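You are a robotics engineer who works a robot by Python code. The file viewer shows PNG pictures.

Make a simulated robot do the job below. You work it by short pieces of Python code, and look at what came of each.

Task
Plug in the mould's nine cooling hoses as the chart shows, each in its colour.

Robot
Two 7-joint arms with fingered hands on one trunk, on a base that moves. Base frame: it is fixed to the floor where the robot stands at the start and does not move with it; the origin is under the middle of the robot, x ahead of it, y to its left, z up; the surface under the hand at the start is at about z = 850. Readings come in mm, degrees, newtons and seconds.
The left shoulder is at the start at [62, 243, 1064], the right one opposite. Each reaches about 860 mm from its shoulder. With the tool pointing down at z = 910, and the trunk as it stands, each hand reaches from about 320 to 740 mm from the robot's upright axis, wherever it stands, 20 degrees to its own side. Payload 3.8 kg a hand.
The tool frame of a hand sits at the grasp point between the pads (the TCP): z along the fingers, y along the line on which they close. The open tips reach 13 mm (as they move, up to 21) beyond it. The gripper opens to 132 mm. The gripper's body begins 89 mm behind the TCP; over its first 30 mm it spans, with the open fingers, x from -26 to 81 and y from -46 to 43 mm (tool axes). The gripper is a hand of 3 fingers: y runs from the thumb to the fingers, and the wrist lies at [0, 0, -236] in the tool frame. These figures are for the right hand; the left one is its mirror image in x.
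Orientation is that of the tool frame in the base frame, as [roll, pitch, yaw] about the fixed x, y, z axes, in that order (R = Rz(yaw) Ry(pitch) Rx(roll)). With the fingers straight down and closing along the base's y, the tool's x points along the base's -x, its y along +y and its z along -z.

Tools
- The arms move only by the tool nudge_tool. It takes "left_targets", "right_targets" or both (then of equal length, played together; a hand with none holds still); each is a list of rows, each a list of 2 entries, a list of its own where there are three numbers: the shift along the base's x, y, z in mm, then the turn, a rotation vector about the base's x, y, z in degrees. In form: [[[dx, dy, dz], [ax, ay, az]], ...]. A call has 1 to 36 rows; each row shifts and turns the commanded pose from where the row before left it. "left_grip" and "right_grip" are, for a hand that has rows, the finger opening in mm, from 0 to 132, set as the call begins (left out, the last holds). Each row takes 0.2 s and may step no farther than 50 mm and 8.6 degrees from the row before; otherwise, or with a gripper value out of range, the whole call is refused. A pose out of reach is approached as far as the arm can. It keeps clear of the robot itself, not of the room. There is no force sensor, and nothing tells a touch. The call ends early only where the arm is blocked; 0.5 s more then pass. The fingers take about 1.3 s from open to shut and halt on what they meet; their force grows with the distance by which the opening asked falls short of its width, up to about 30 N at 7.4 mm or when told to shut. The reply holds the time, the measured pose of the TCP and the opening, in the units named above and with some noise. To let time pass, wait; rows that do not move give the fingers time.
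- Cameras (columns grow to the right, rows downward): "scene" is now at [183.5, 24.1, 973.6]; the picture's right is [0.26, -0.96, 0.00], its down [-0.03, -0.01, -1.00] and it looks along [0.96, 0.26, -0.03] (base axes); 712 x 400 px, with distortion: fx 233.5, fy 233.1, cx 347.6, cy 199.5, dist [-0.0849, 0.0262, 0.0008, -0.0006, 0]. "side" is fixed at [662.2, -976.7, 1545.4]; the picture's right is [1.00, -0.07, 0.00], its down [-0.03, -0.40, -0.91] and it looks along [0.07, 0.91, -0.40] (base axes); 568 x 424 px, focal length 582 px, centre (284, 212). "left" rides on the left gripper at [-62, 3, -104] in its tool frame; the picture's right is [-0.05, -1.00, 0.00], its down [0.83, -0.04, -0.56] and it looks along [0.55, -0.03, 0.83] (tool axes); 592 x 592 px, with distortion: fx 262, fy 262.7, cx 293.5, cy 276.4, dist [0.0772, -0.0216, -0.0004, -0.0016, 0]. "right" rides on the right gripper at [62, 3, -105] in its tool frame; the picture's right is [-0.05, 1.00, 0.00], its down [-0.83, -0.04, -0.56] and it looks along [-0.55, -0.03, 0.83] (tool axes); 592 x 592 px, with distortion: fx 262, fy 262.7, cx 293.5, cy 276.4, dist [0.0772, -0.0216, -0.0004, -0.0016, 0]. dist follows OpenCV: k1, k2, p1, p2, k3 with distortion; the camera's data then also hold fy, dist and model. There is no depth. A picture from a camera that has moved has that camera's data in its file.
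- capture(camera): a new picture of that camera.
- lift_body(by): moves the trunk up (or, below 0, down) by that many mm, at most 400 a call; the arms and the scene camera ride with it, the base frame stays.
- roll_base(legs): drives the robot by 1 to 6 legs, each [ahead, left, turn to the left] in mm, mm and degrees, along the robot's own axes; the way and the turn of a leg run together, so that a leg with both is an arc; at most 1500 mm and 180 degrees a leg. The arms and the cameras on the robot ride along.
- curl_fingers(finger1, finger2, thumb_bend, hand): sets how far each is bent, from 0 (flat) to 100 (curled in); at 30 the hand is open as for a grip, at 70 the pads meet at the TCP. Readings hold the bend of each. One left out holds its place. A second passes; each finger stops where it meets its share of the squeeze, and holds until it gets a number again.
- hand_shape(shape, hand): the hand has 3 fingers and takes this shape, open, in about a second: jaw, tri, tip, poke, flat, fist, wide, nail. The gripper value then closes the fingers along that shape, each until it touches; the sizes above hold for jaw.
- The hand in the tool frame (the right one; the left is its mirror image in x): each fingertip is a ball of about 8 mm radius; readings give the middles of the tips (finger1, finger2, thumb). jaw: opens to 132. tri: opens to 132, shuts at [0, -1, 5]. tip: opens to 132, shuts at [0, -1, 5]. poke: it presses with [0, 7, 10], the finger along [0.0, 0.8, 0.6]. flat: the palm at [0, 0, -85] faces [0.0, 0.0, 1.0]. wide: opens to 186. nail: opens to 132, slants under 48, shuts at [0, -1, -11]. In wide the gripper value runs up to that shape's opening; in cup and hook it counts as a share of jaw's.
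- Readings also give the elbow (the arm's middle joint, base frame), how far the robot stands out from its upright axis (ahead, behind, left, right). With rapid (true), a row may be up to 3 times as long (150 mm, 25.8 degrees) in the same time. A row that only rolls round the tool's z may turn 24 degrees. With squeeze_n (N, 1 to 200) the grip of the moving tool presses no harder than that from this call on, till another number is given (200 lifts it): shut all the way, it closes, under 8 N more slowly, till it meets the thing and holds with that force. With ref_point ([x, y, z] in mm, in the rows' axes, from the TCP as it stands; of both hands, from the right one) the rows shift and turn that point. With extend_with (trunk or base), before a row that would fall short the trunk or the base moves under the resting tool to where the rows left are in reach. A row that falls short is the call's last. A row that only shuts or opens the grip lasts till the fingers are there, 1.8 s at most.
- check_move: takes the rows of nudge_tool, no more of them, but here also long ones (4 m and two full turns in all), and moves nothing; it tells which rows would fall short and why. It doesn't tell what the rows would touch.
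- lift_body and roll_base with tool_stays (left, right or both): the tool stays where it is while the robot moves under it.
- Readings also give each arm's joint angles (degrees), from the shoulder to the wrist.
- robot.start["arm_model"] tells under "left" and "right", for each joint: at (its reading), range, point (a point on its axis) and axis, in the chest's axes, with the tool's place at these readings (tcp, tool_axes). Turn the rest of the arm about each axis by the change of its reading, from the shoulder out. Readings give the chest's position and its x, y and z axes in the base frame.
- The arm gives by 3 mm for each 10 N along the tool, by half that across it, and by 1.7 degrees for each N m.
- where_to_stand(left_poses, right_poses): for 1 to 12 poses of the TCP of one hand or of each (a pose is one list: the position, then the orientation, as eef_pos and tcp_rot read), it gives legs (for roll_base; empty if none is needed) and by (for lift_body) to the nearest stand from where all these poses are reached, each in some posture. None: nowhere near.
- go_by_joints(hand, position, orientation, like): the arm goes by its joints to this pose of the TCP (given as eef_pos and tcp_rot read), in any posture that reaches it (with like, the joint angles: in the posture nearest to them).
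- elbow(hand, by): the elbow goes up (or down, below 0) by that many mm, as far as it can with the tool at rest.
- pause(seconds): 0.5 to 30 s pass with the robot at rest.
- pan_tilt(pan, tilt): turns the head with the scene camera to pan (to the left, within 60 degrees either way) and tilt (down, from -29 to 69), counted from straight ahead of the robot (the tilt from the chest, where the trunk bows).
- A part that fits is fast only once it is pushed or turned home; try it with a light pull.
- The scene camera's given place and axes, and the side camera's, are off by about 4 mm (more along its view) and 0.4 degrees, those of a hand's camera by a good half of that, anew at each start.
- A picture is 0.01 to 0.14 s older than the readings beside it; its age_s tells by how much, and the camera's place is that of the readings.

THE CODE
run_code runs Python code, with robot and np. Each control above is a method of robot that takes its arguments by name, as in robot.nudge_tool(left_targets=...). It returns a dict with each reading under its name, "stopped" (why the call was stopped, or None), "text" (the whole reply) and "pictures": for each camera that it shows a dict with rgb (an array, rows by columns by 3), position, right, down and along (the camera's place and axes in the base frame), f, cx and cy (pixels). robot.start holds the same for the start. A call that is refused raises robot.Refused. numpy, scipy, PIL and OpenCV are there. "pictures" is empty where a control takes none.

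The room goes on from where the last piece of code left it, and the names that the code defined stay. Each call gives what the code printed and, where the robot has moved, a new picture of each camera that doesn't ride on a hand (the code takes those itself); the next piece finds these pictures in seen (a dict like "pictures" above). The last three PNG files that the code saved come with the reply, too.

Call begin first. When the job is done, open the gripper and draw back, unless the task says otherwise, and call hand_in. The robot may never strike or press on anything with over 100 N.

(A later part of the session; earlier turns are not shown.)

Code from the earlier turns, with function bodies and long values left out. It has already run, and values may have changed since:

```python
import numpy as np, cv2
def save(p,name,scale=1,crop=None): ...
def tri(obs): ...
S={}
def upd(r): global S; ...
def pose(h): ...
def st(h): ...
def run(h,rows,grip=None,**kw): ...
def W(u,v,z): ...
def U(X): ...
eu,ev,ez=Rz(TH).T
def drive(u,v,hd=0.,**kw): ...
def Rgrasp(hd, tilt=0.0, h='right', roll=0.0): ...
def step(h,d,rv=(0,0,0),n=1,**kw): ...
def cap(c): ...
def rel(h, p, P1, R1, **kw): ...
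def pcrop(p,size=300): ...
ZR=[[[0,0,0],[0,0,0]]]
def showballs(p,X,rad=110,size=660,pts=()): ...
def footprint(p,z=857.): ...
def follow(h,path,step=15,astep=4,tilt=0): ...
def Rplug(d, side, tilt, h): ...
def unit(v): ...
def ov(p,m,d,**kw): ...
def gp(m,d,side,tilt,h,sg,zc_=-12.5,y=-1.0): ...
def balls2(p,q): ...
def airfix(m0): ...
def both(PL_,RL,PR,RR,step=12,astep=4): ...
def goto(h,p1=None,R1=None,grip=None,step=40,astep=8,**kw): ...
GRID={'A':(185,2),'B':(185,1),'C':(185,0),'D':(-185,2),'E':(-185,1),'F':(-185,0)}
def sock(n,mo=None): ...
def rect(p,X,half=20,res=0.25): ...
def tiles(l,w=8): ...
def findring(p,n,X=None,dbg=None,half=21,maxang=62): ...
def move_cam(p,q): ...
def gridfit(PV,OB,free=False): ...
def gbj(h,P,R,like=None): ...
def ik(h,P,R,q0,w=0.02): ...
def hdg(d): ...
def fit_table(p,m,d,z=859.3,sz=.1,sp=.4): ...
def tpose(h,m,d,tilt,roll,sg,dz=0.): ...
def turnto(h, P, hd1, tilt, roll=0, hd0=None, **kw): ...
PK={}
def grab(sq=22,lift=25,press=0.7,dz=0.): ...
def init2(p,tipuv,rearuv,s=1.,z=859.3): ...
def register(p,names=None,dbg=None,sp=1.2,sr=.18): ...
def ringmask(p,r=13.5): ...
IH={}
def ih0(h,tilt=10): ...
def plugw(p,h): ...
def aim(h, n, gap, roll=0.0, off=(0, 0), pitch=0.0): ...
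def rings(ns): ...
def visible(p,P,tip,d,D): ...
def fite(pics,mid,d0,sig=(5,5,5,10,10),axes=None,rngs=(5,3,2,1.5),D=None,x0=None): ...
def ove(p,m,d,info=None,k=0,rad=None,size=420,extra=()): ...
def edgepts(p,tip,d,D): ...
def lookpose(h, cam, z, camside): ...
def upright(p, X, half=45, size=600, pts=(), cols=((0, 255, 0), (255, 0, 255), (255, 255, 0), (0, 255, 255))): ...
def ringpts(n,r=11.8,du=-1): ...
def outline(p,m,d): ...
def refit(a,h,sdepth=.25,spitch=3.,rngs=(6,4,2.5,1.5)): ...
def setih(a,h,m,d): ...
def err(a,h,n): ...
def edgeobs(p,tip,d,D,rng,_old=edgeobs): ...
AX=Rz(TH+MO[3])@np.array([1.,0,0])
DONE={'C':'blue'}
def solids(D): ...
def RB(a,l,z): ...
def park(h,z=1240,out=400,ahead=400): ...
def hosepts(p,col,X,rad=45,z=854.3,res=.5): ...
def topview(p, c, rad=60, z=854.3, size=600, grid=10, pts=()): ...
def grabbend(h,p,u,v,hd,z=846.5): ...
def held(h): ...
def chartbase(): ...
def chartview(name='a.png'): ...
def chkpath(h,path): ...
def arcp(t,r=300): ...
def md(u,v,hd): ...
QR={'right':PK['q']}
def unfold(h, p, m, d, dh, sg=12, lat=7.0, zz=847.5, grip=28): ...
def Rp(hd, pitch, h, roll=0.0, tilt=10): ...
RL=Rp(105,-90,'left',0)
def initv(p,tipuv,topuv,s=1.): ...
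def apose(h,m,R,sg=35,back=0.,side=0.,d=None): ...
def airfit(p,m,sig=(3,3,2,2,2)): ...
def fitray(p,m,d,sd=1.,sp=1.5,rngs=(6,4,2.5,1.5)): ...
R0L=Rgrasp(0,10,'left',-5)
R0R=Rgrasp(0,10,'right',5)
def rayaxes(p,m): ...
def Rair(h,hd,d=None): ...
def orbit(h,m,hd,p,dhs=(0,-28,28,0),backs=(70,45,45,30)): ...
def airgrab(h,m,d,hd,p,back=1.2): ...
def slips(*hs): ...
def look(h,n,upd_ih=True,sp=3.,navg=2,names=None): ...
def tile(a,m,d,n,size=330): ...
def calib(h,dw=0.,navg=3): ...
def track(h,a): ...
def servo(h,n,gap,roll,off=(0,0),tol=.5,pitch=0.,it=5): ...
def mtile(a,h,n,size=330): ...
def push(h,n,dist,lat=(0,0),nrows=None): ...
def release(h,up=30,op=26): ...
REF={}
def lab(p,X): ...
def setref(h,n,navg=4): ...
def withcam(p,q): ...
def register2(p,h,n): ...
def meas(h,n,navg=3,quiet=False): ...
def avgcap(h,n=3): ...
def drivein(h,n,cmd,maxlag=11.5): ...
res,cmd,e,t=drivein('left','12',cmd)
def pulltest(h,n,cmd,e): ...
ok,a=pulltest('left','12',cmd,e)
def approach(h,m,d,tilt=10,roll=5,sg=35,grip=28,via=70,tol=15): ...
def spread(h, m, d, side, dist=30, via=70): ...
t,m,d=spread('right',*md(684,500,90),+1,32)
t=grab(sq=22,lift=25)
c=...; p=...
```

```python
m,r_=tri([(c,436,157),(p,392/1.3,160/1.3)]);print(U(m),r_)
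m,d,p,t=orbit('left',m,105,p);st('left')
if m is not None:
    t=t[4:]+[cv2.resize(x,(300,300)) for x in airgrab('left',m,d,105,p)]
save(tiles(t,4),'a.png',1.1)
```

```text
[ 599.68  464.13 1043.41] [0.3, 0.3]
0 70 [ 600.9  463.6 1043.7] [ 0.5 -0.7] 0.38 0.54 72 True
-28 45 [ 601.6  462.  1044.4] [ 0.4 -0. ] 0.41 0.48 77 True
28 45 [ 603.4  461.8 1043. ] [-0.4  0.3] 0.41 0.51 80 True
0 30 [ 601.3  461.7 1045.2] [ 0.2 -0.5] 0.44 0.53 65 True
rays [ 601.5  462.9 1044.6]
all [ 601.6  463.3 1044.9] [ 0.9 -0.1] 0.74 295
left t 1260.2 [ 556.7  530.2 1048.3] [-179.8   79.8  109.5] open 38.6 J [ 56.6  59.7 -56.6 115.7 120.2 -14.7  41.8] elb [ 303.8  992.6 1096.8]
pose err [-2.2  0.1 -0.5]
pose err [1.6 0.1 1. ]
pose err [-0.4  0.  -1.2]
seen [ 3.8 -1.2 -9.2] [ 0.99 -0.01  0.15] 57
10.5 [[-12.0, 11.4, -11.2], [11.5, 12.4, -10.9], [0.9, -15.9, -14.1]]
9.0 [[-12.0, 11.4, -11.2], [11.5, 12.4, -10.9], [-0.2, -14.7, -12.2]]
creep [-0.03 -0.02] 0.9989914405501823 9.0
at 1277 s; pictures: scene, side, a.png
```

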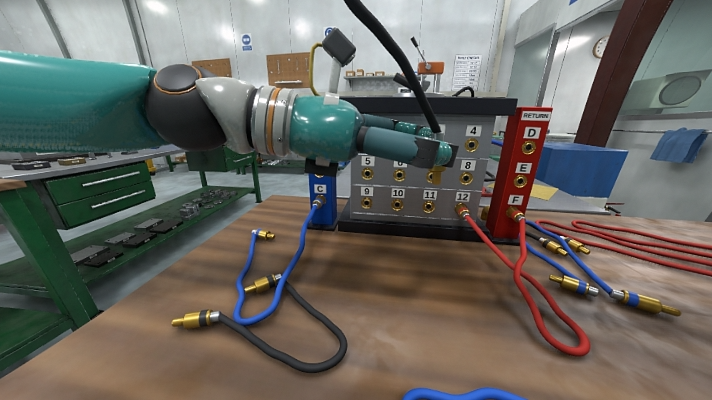

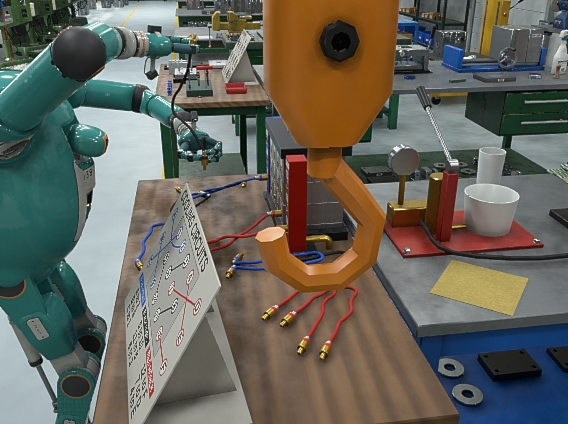

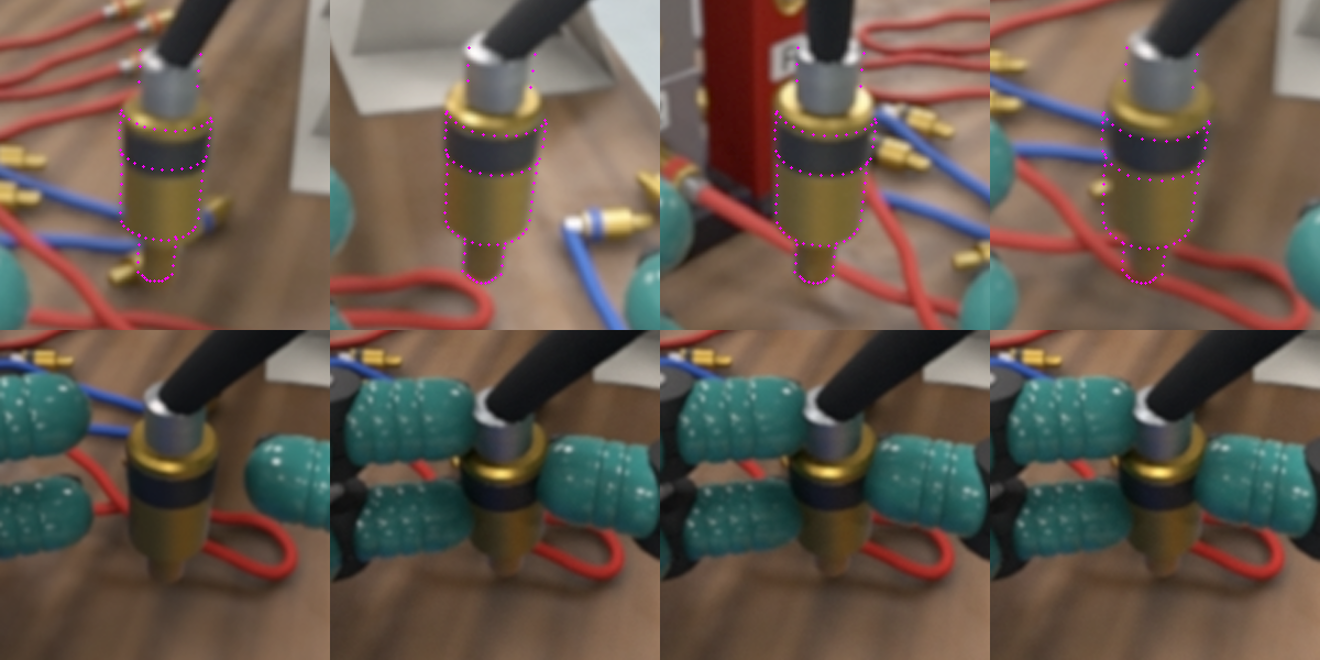

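```python
goto('right',W(600,410,1300),Rp(20,55,'right',5),step=10,astep=4)
goto('right',W(610,300,1220),Rp(10,30,'right',5),step=10,astep=4);slips();t=[cap('scene')['rgb']]
print(both(W(598,490,1110),None,W(615,260,1170),Rp(0,15,'right',5),step=10));slips();t.append(cap('scene')['rgb']);save(np.vstack(t),'a.png',1.0)
s=cap('side');save(s,'b.png',3,(100,20,330,260))
```

```text
left slip [ 0.2 -0.2] 0.99 9.0   right slip [ 0.1 -2. ] 0.83 7.1
True
   left slip [ 0.3 -0.2] 0.98 9.0   right slip [ 0.4 -1.6] 0.68 7.2
at 1285 s; pictures: scene, side, a.png, b.png
```

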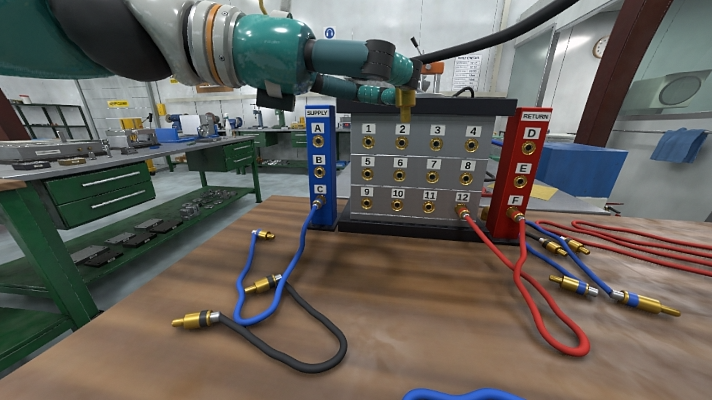

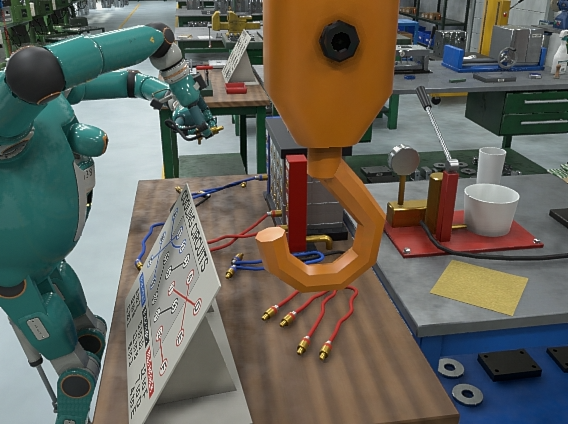

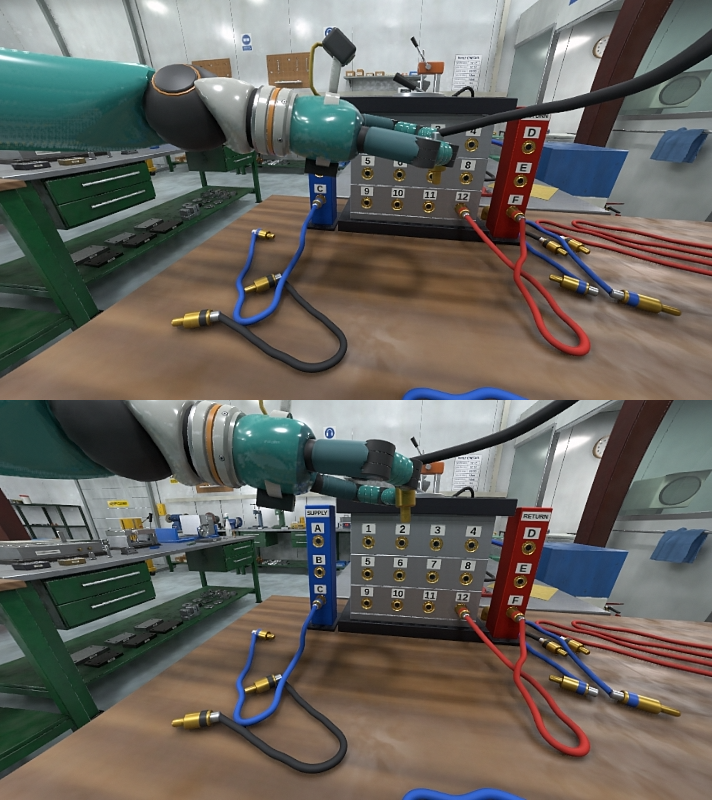

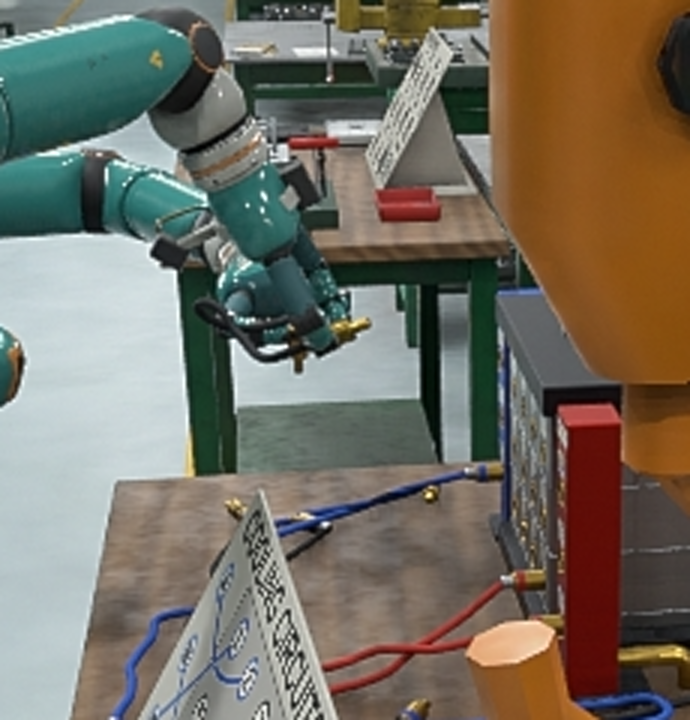

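```python
a=cap('right');b=cap('left');save(np.hstack([pcrop(QR['right'],400),pcrop(a,400),pcrop(b,400)]),'a.png');print(S['right_fingertips'])
save(np.hstack([a['rgb'],b['rgb']]),'b.png',1.1)
```

```text
[[11.6, 11.5, -9.8], [-12.3, 11.3, -10.4], [0.0, -16.2, -11.8]]
at 1285 s; pictures: a.png, b.png
```

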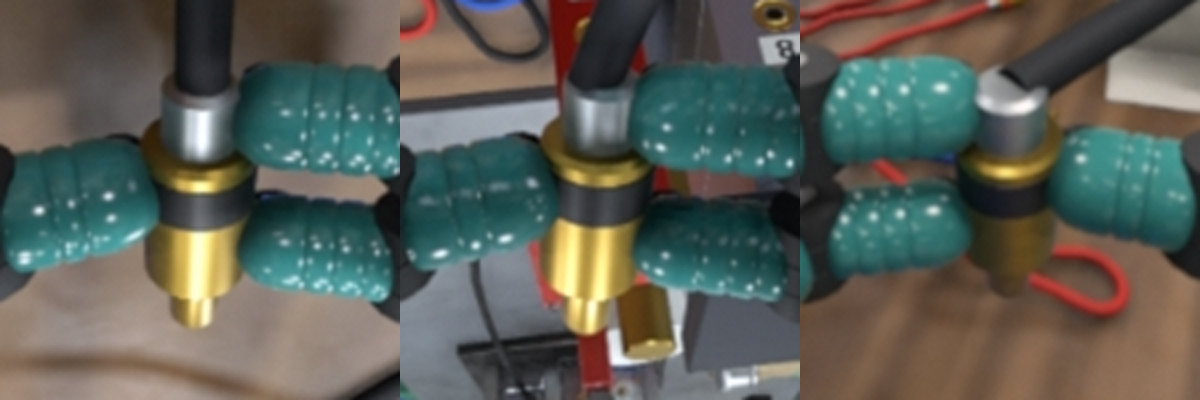

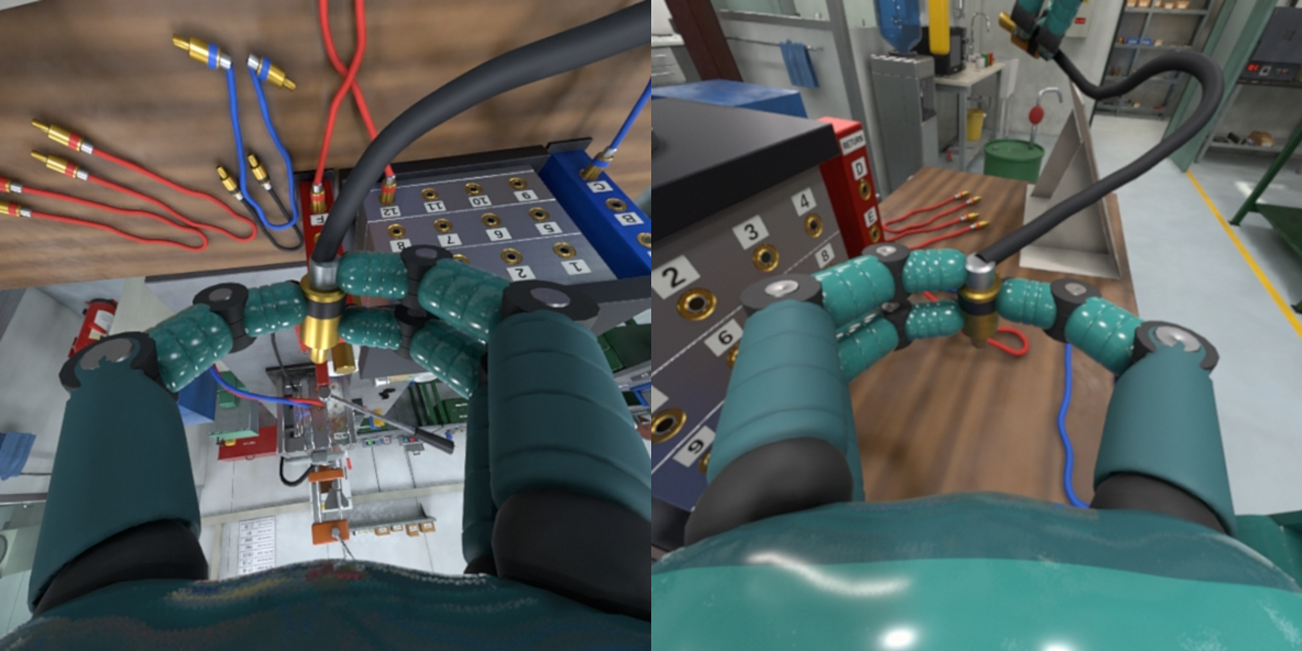

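```python
print(both(W(600,470,1120),Rp(75,-45,'left'),W(620,280,1150),R0R,step=10,astep=4));slips()
print(both(W(620,445,1120),R0L,W(630,290,1130),R0R,step=10,astep=4));slips()
drive(160,400,0,tool_stays='both')
ih0('left');P,R=aim('left','11',30,roll=-5)
print(both(P+[0,0,50]-25*eu,R,W(690,285,1040),R0R,step=15));slips()
goto('left',P,R,step=12);t=[calib('left',2.5)];st('left');st('right');save(t[0],'a.png',1.3)
```

```text
True
   left slip [-0.2 -0. ] 0.87 8.9   right slip [ 0.1 -1.5] 0.82 7.1
True
   left slip [-0.4  0.5] 0.82 8.9   right slip [ 0.2 -1.9] 0.78 6.6
base (array([160.73, 398.97]), -0.20000000000000018) [491.0, 280.0, 405.0, 447.0]
True
   left slip [-0.1  0.5] 0.81 8.9   right slip [ 0.4 -2.3] 0.76 6.3
calib left mid [ 5.2 -1.7 -6.8] pitch 13.9 yaw -3.3 0.16 0.48 {'t': 9, 'n': 4, 'sh': 9, 'b': 2, 'r0': 0, 'r1': 5}
left t 1301.7 [693.9 484.7 907.3] [174.8 -10.3   5.9] open 8.9 J [ 90.7  31.2 -80.5  70.5  84.7 -71.6 -30.3] elb [ 446.8  719.5 1187.3]
right t 1301.7 [ 663.6  340.5 1040.9] [ 174.9    9.9 -176.3] open 6.2 J [112.5  52.7 -96.9  90.2 106.9 -68.6 -32.4] elb [ 456.2   76.9 1320.2]
at 1302 s; pictures: scene, side, a.png
```

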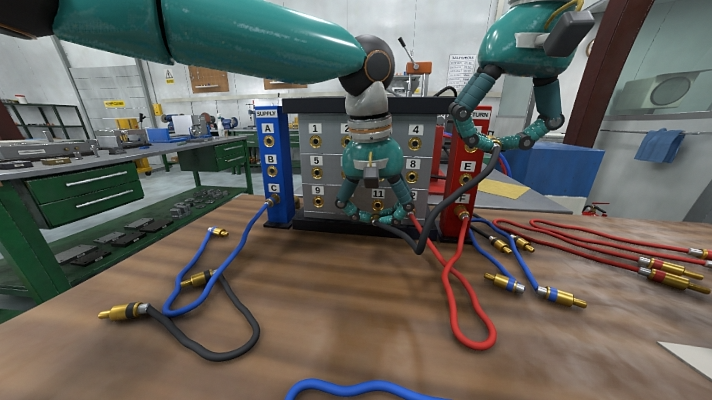

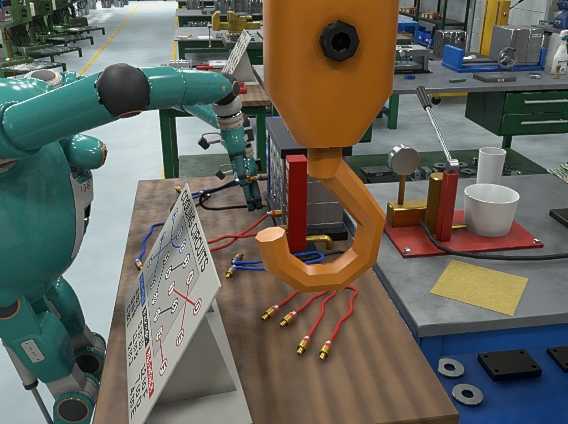

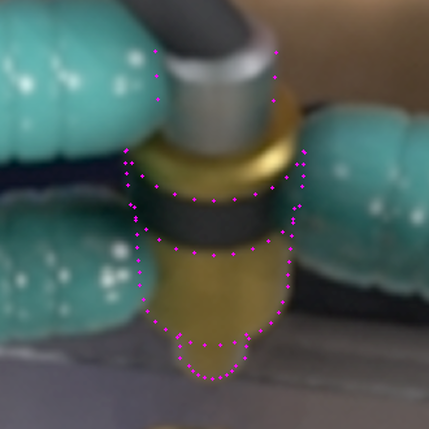

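```python
goto('right',W(700,285,1030),Rp(-30,22,'right',5),step=10,astep=4);slips('right');tr=[pcrop(cap('right'),330)]
def setref(h,n,navg=3):
    p=avgcap(h,navg);a=register(p,sp=2.5,names=[k for k in GRID if k not in DONE]);X=sock(n)+25*ez+1.5*eu
    REF[h]=dict(n=n,X=X,patch=lab(a,X),q=a['reg'][1]);print('ref',a['reg'][0],a['reg'][1].round(2),round(a['reg'][2],2));return a
def insert(h,n,roll,off=(0,.3),pitch=0.,rel_=True):
    t=[];REF.pop(h,None)
    a,e,ok=servo(h,n,13,roll,off,tol=1.5,it=3,pitch=pitch);a=setref(h,n)
    if n not in a['reg'][0]: print('target ring not seen');return 'noref',0,e,[mtile(a,h,n,220)]
    a,e,ok=servo(h,n,2.5,roll,off,tol=.8,it=4,pitch=pitch);t.append(mtile(a,h,n,220))
    if not ok or abs(a['slip'][1])>1.5: return 'noservo',0,e,t
    cmd=e[0]+7.5;a,e,an=push(h,n,7.5,(off[0]-e[1],off[1]-e[2]));t.append(mtile(a,h,n,220))
    res,cmd,e,t2=drivein(h,n,cmd);t+=t2;print(res)
    if res=='seat':
        ok,a=pulltest(h,n,cmd,e)
        if not ok: res='out'
    return res,cmd,e,t
def drivein(h,n,cmd,maxlag=11.5):
    t=[];hist=[]
    for k in range(10):
        s_=3.5 if cmd<17 else 2.5
        a,e,an=push(h,n,s_);cmd+=s_;lag=cmd-e[0];print('     cmd',round(cmd,1),'lag',round(lag,1));t.append(mtile(a,h,n,220));hist.append(e[0])
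        if lag>4.5 and e[0]<5.5: return 'stall',cmd,e,t
        if abs(a['slip'][1])>4: return 'slip',cmd,e,t
        if len(hist)>1 and hist[-2]>13.3 and hist[-1]-hist[-2]<1.0 and lag>7: return 'seat',cmd,e,t
        if lag>maxlag: return 'lag',cmd,e,t
    return 'end',cmd,e,t
res,cmd,e,t=insert('left','11',-5);slips('right');tr.append(pcrop(cap('right'),330));save(tiles(t,8),'a.png');save(np.hstack(tr),'b.png')
```

```text
right slip [ 0.1 -2.6] 0.78 6.6
  11: e=[-29.4   1.7  -1.2] ang=[ 3.  -3.8] obs=10,11 sh=[ 1.4 -0.6  1.6] slip=-0.1 cc=1.00 op=8.9
  11: e=[-13.4  -0.5   1.3] ang=[-0.3 -0.1] obs=9,11 sh=[ 0.1 -0.3  2. ] slip=-0.1 cc=0.99 op=8.9
ref ['9', '11'] [ 0.09  0.14  1.65  0.   -0.02  0.01] 0.01
  11: e=[-13.3  -0.6   1.5] ang=[-0.3 -0. ] obs=9,11,L sh=[ 0. -0.  0.] slip=-0.1 cc=0.99 op=8.9
  11: e=[-2.6  0.5 -0.4] ang=[ 0.1 -0.4] obs=9 sh=[ 0.1 -0.4 -0.5] slip=0.0 cc=1.00 op=8.9
  11: e=[-2.6  0.1  0.9] ang=[-0.3  0.4] obs=9,L sh=[-0.2  0.   0.3] slip=-0.1 cc=1.00 op=8.9
  11: e=[4.2 0.2 0.1] ang=[-0.3  0.3] obs=9,L sh=[-1.4 -0.6  0.7] slip=-0.4 cc=0.95 op=8.9
  11: e=[ 5.9  0.1 -0.1] ang=[-0.4  0.4] obs=9,L sh=[-0.  -0.5  0.9] slip=-0.4 cc=0.99 op=8.9
     cmd 8.4 lag 2.5
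  11: e=[ 9.3  0.1 -0.1] ang=[-0.2  0.3] obs=9,L sh=[-0.3 -0.5 -0.1] slip=-0.6 cc=0.99 op=8.9
     cmd 11.9 lag 2.6
  11: e=[10.6 -0.2 -0.4] ang=[-0.2  0.2] obs=9,L sh=[-0.2 -0.3  0.1] slip=-0.9 cc=0.98 op=9.0
     cmd 15.4 lag 4.7
  11: e=[11.5 -0.3 -0.3] ang=[-0.3  0.2] obs=9,L sh=[-0.1 -1.  -0.3] slip=-1.1 cc=0.97 op=9.1
     cmd 18.9 lag 7.4
  11: e=[15.8 -0.2 -0.2] ang=[-0.2  0.2] obs=7,9,L sh=[-0.1 -1.1  0.4] slip=-0.9 cc=0.96 op=9.2
     cmd 21.4 lag 5.6
  11: e=[16.1 -0.3 -0.2] ang=[-0.2  0.1] obs=7,9,L sh=[-0.1 -1.1  0.4] slip=-0.9 cc=0.97 op=9.1
     cmd 23.9 lag 7.7
seat
  11: e=[15.1  0.1  0.8] ang=[-0.2  0.6] obs=7,9,L sh=[ 0.5 -1.7  0.5] slip=0.3 cc=0.95 op=8.9
pull test 16.1 -> 15.1 HOLDS
   right slip [ 0.  -2.9] 0.77 6.5
at 1327 s; pictures: scene, side, a.png, b.png
```

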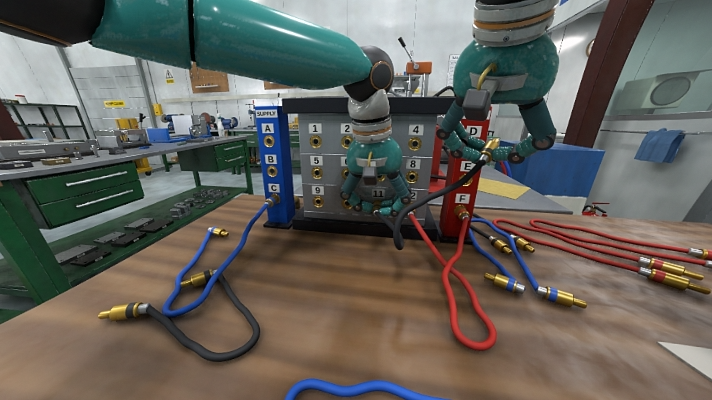

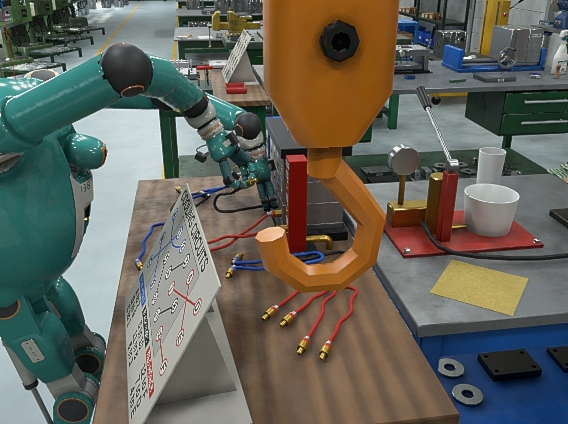

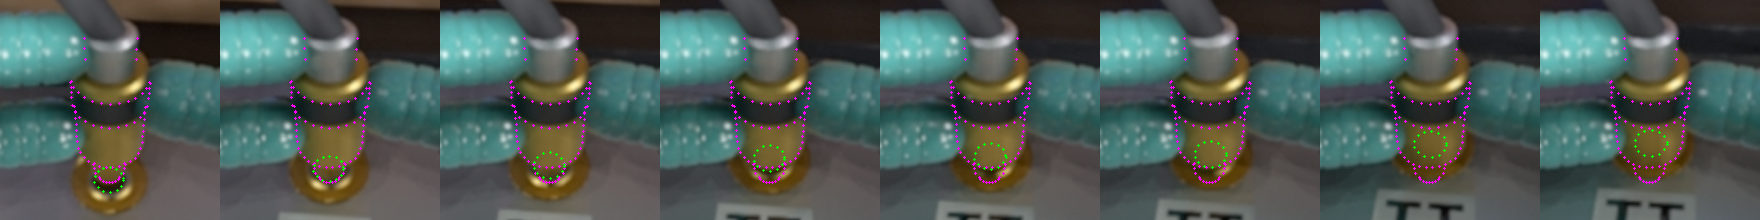

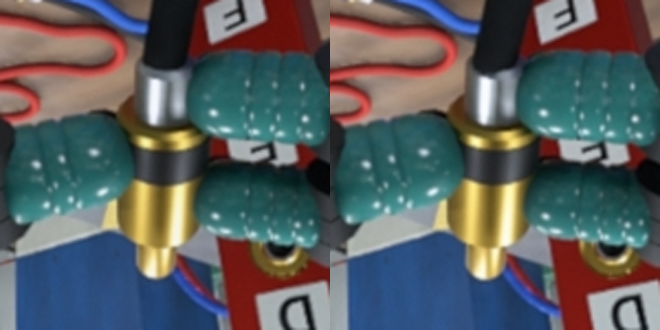

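```python
release('left');DONE['11']='black';goto('left',W(640,560,1050),Rgrasp(0,10,'left'),step=25);goto('left',W(540,700,1120),Rgrasp(0,10,'left'),step=35)
goto('right',W(700,380,985),Rp(0,5,'right',5),step=10,astep=4)
IH['right']=(np.array([-5.,-1.5,-8]),unit(np.array([-1,0,-0.03])))
t=[calib('right',0.)];t.append(calib('right',2.));save(np.hstack(t),'a.png',1.4);print(S['right_opening'])
```

```text
calib right mid [-5.4 -2.6 -8.3] pitch 0.9 yaw -4.7 0.3 0.48 {'t': 1, 'n': 6, 'sh': 11, 'b': 2, 'r0': 3, 'r1': 6}
calib right mid [-6.7 -2.7 -6.7] pitch -0.1 yaw -4.7 0.29 0.48 {'t': 1, 'n': 7, 'sh': 11, 'b': 2, 'r0': 4, 'r1': 6}
6.5
at 1338 s; pictures: scene, side, a.png
```

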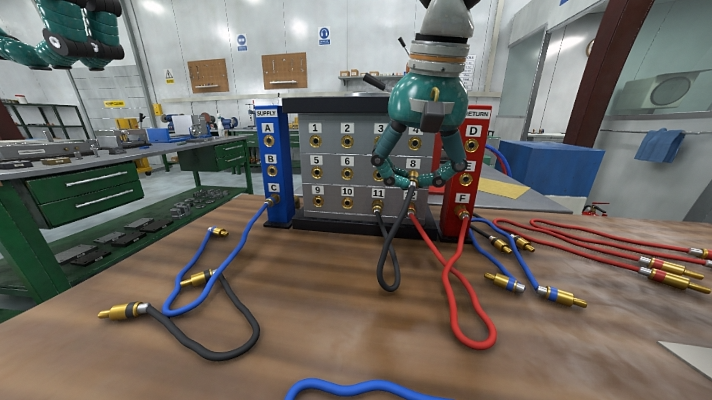

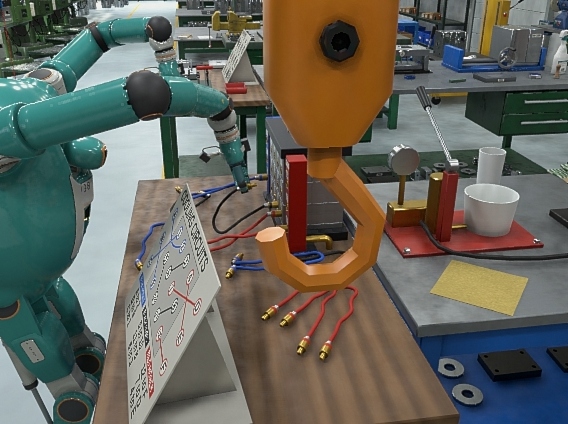

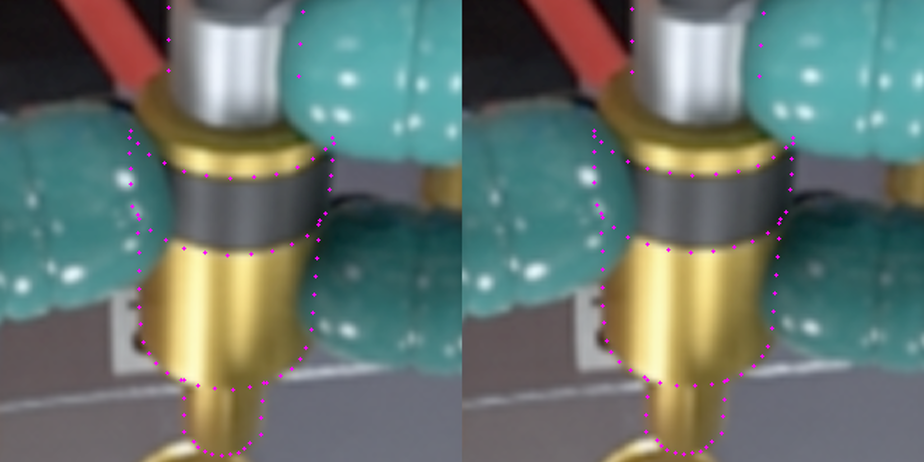

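```python
goto('right',W(690,500,965),Rp(10,0,'right',5),step=10,astep=4)
m,d=md(705,528,15);P,R=tpose('right',m,d,13,5,35)
goto('right',P+[0,0,30],R,step=10,astep=4);t=[pcrop(cap('right'),330)]
goto('right',P+[0,0,5],R,step=6);t.append(pcrop(cap('right'),330))
run('right',ZR,grip=24);upd(robot.pause(seconds=1));p=cap('right');m,d,e=fit_table(p,m,d);print(U(m),hdg(d),e,U(p['tp']));t.append(ov(p,m,d,size=330,rad=75))
save(np.hstack(t),'a.png',1.3)
```

```text
[708.81 536.96 859.2 ] 47.0385793791801 0.8107162607361678 [701.83 528.92 855.38]
at 1347 s; pictures: scene, side, a.png
```

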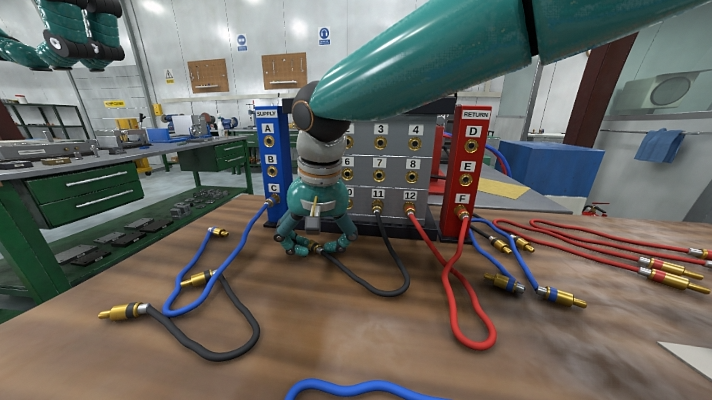

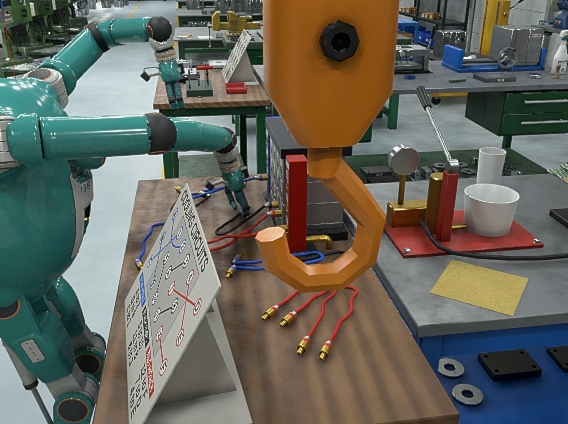

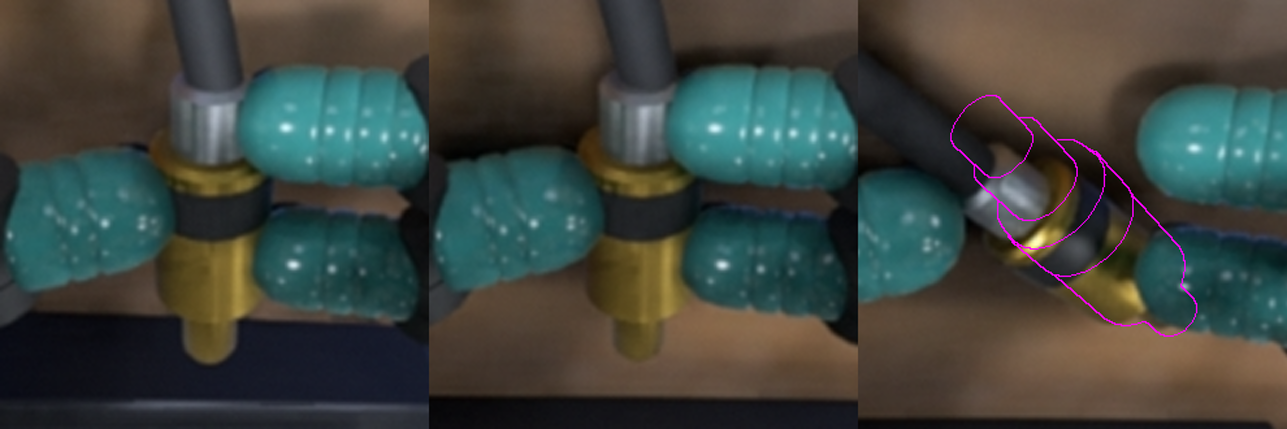

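```python
step('right',[0,0,25],n=4,grip=34);goto('right',W(700,520,935),Rgrasp(45,10,'right',5),step=15);upd(robot.pause(seconds=1))
p=cap('right');save(topview(p,(700,500),rad=100,z=859,size=700,grid=20),'a.png');save(p,'b.png',1.2)
```

```text
at 1351 s; pictures: scene, side, a.png, b.png
```

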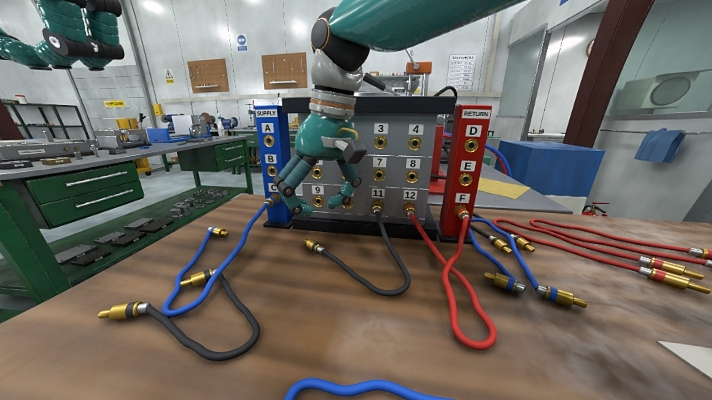

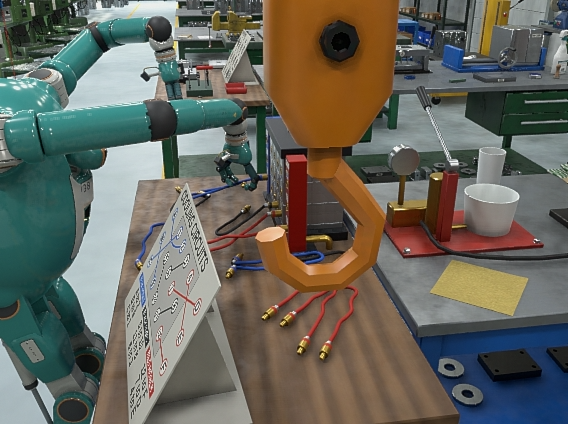

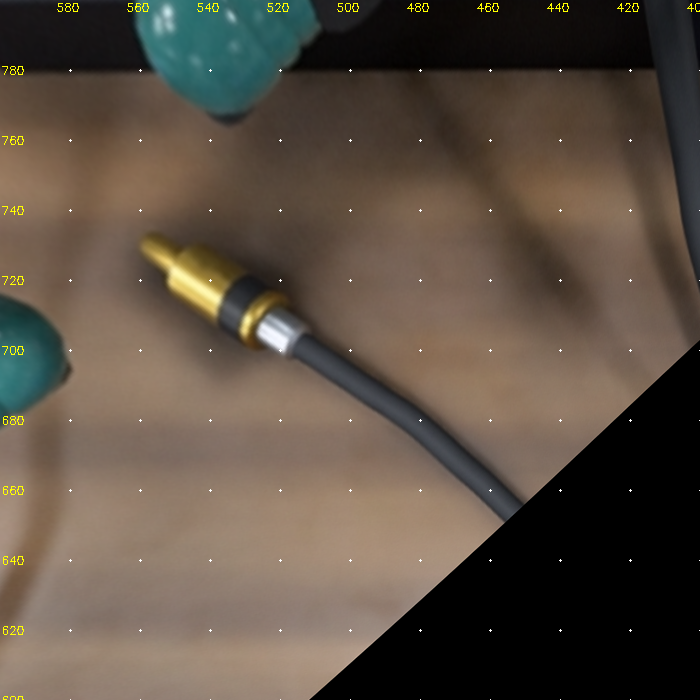

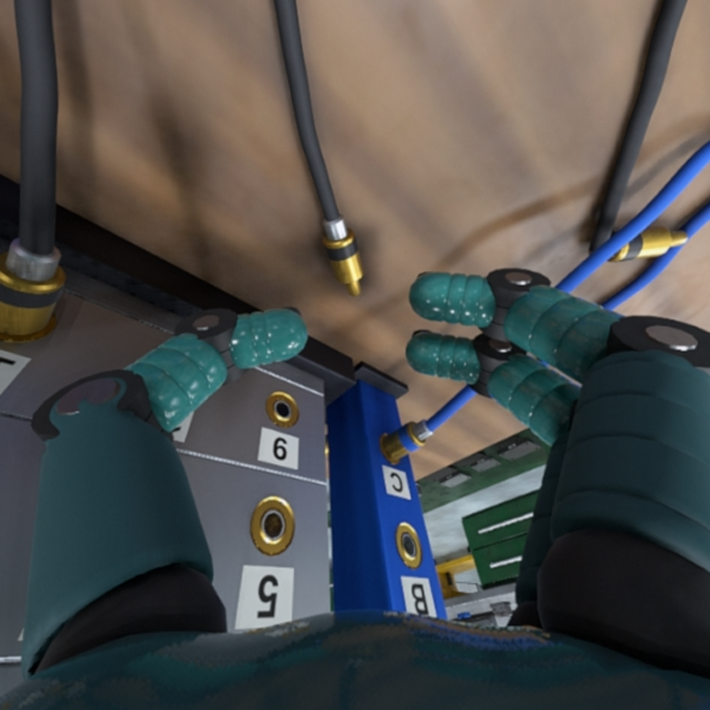

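```python
t=approach('right',*md(716,535,56),tilt=14,sg=36,via=55)
if PK: t+=grab(sq=24,lift=25);QR['right']=PK['q']
save(tiles(t,5),'a.png')
```

```text
hi [714.5 534.1 859.2] 56.2 0.52
lo [714.5 534.4 859.1] 56.2 0.57
at [715.9  534.09 859.05] 55.8 0.5 z 852.4 852.6
z 851.6 10.2 [[11.6, 11.3, -11.0], [-12.4, 13.9, -11.7], [0.4, -16.3, -11.8]]
8.3 [[11.6, 11.3, -11.0], [-11.4, 13.2, -10.2], [0.1, -15.1, -12.1]]
at 1359 s; pictures: scene, side, a.png
```

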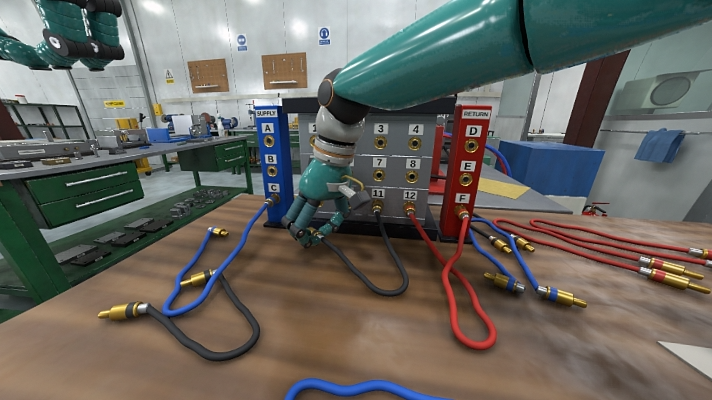

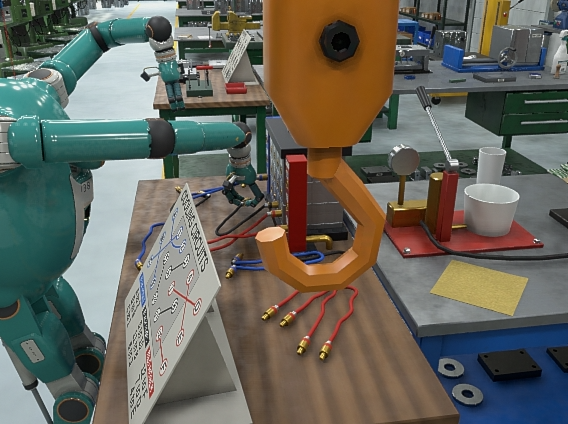

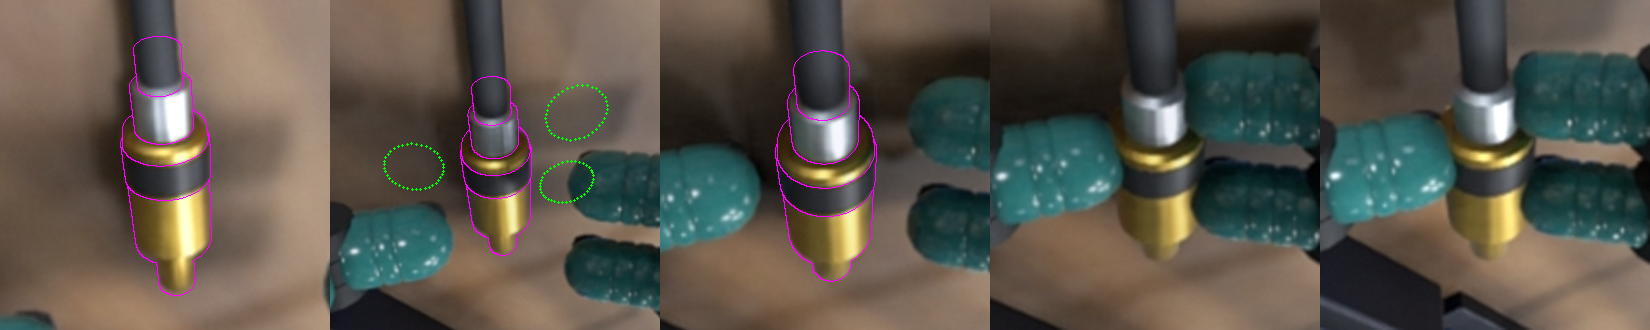

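```python
ih0('right',14)
goto('right',W(705,490,975),Rgrasp(25,14,'right',5),step=12,astep=5);P,R=aim('right','8',30,roll=5)
goto('right',P-10*eu+8*ez,R,step=12,astep=5);goto('right',P,R);t=[calib('right',2.5,navg=2)];print(S['right_opening']);save(t[0],'a.png',1.3);st('right')
```

```text
calib right mid [-6.7 -1.4 -7.5] pitch 11.7 yaw -1.8 0.17 0.43 {'t': 9, 'n': 4, 'sh': 11, 'b': 3, 'r0': 5, 'r1': 6}
8.1
right t 1365.4 [697.5 428.5 964.4] [ 175.4   13.9 -176. ] open 8.1 J [107.2  35.2 -98.1  76.9  99.  -62.  -27.2] elb [ 488.4  160.2 1272.3]
at 1365 s; pictures: scene, side, a.png
```

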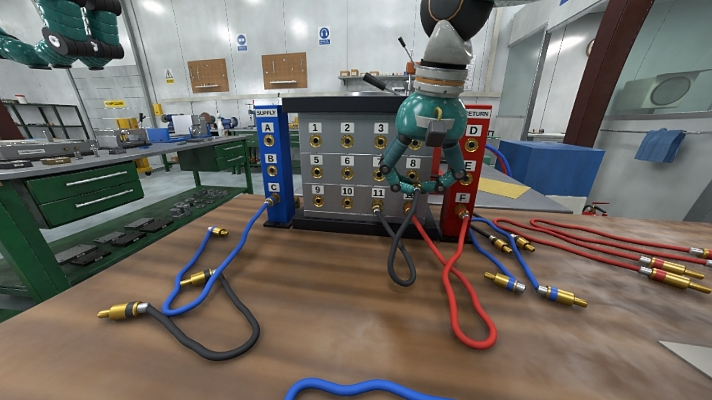

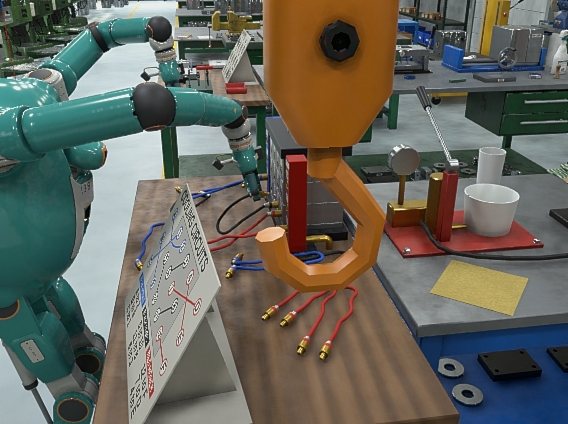

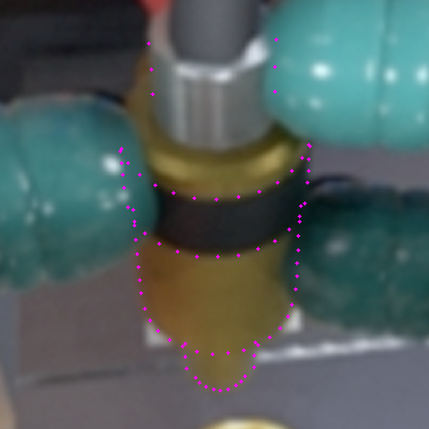

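```python
res,cmd,e,t=insert('right','8',5,pitch=1.0);save(tiles(t,8),'a.png');s=cap('side');save(s,'b.png',5,(200,120,320,240))
```

```text
8: e=[-29.4  -2.2  -1.2] ang=[-1.7  2. ] obs=4,8,9 sh=[-0.5  0.2  0.1] slip=-0.0 cc=1.00 op=8.1
  8: e=[-13.9   0.4  -1.4] ang=[-0.2  0.8] obs=4,8,9 sh=[ 0.2 -0.5  0.5] slip=0.2 cc=0.97 op=8.1
  8: e=[-12.7   0.7   0.3] ang=[-0.2  0.8] obs=4,8,9 sh=[-0.4 -1.1 -0.2] slip=0.2 cc=0.95 op=8.0
ref ['4', '8', '9', '10'] [-0.33 -1.01 -0.03  0.11  0.   -0.03] 0.07
  8: e=[-12.6   0.7   0.3] ang=[-0.2  0.8] obs=4,8,9,10,L sh=[-0.  0. -0.] slip=0.3 cc=0.91 op=8.0
  8: e=[-2.8 -0.6  0.2] ang=[0.2 1.3] obs=4,10 sh=[ 0.1  1.2 -1.1] slip=0.4 cc=0.93 op=8.0
  8: e=[ 3.9 -0.1  0.6] ang=[0.2 1.4] obs=4,10 sh=[0.3 0.4 0. ] slip=0.4 cc=0.92 op=8.0
  8: e=[6.1 0.2 0.5] ang=[0.3 1.4] obs=4,10,L sh=[0.1 0.5 0.2] slip=0.2 cc=0.97 op=8.0
     cmd 8.2 lag 2.1
  8: e=[9.1 0.2 0.4] ang=[0.3 1.4] obs=4,10,L sh=[0.9 0.2 0. ] slip=0.1 cc=0.92 op=8.0
     cmd 11.7 lag 2.6
  8: e=[10.4  0.4  0.2] ang=[0.2 1.2] obs=4,10 sh=[-0.   1.3  0.2] slip=-0.1 cc=0.98 op=8.0
     cmd 15.2 lag 4.8
  8: e=[11.9  0.4  0.1] ang=[0.2 1.2] obs=4,10 sh=[-0.8  0.3 -0.9] slip=-0.3 cc=0.96 op=7.9
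     cmd 18.7 lag 6.8
  8: e=[15.5  0.3  0.1] ang=[0.3 1.3] obs=4,10 sh=[ 0.2  0.9 -0.9] slip=-0.3 cc=0.95 op=8.0
     cmd 21.2 lag 5.7
  8: e=[16.4  0.3  0.1] ang=[0.3 1.1] obs=4,10 sh=[ 0.5  0.5 -0.5] slip=-0.4 cc=0.93 op=8.0
     cmd 23.7 lag 7.3
seat
  8: e=[15.4 -0.4  1.1] ang=[0.2 1.6] obs=4,10 sh=[ 0.4  2.5 -0.3] slip=0.7 cc=0.98 op=7.5
pull test 16.4 -> 15.4 HOLDS
at 1388 s; pictures: scene, side, a.png, b.png
```

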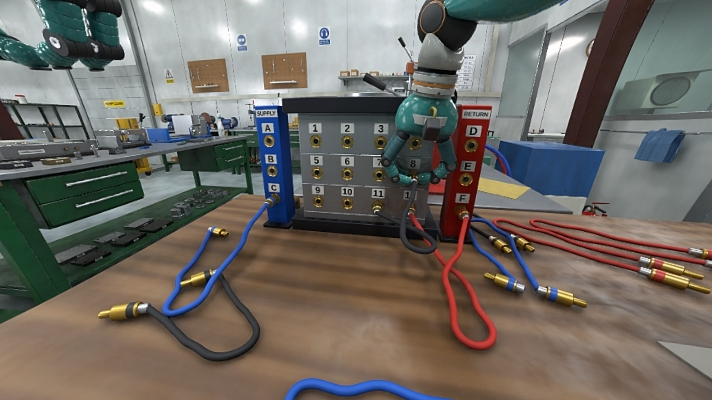

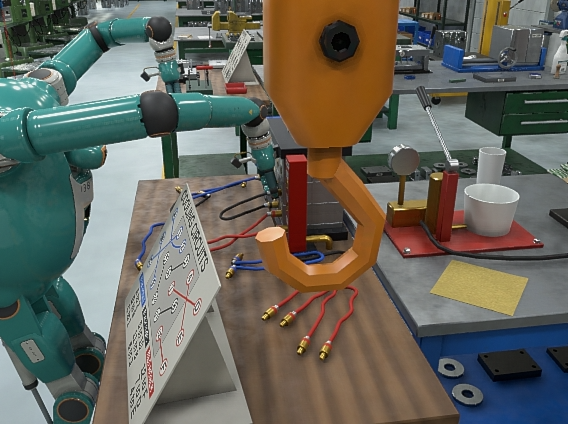

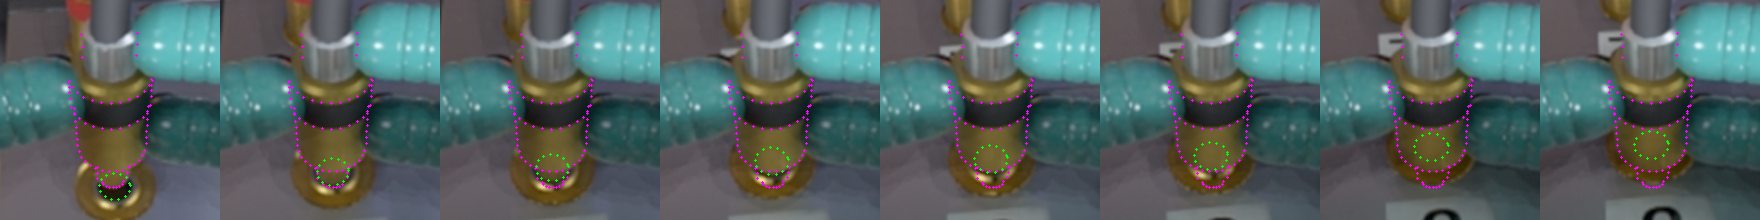

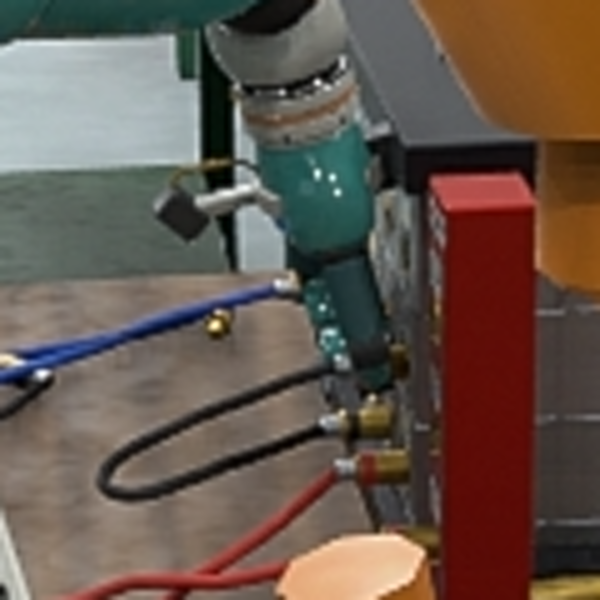

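```python
release('right');DONE['8']='black'
goto('right',W(640,400,1100),Rgrasp(0,10,'right'),step=30);goto('right',W(500,330,1120),Rgrasp(0,0,'right'),step=30,grip=60)
goto('left',W(520,640,1100),Rgrasp(0,0,'left'),step=30,grip=90)
p=cap('left');save(topview(p,(580,650),rad=210,z=857,size=840,grid=20),'a.png')
p=cap('right');save(topview(p,(580,320),rad=210,z=857,size=840,grid=20),'b.png')
```

```text
at 1395 s; pictures: scene, side, a.png, b.png
```

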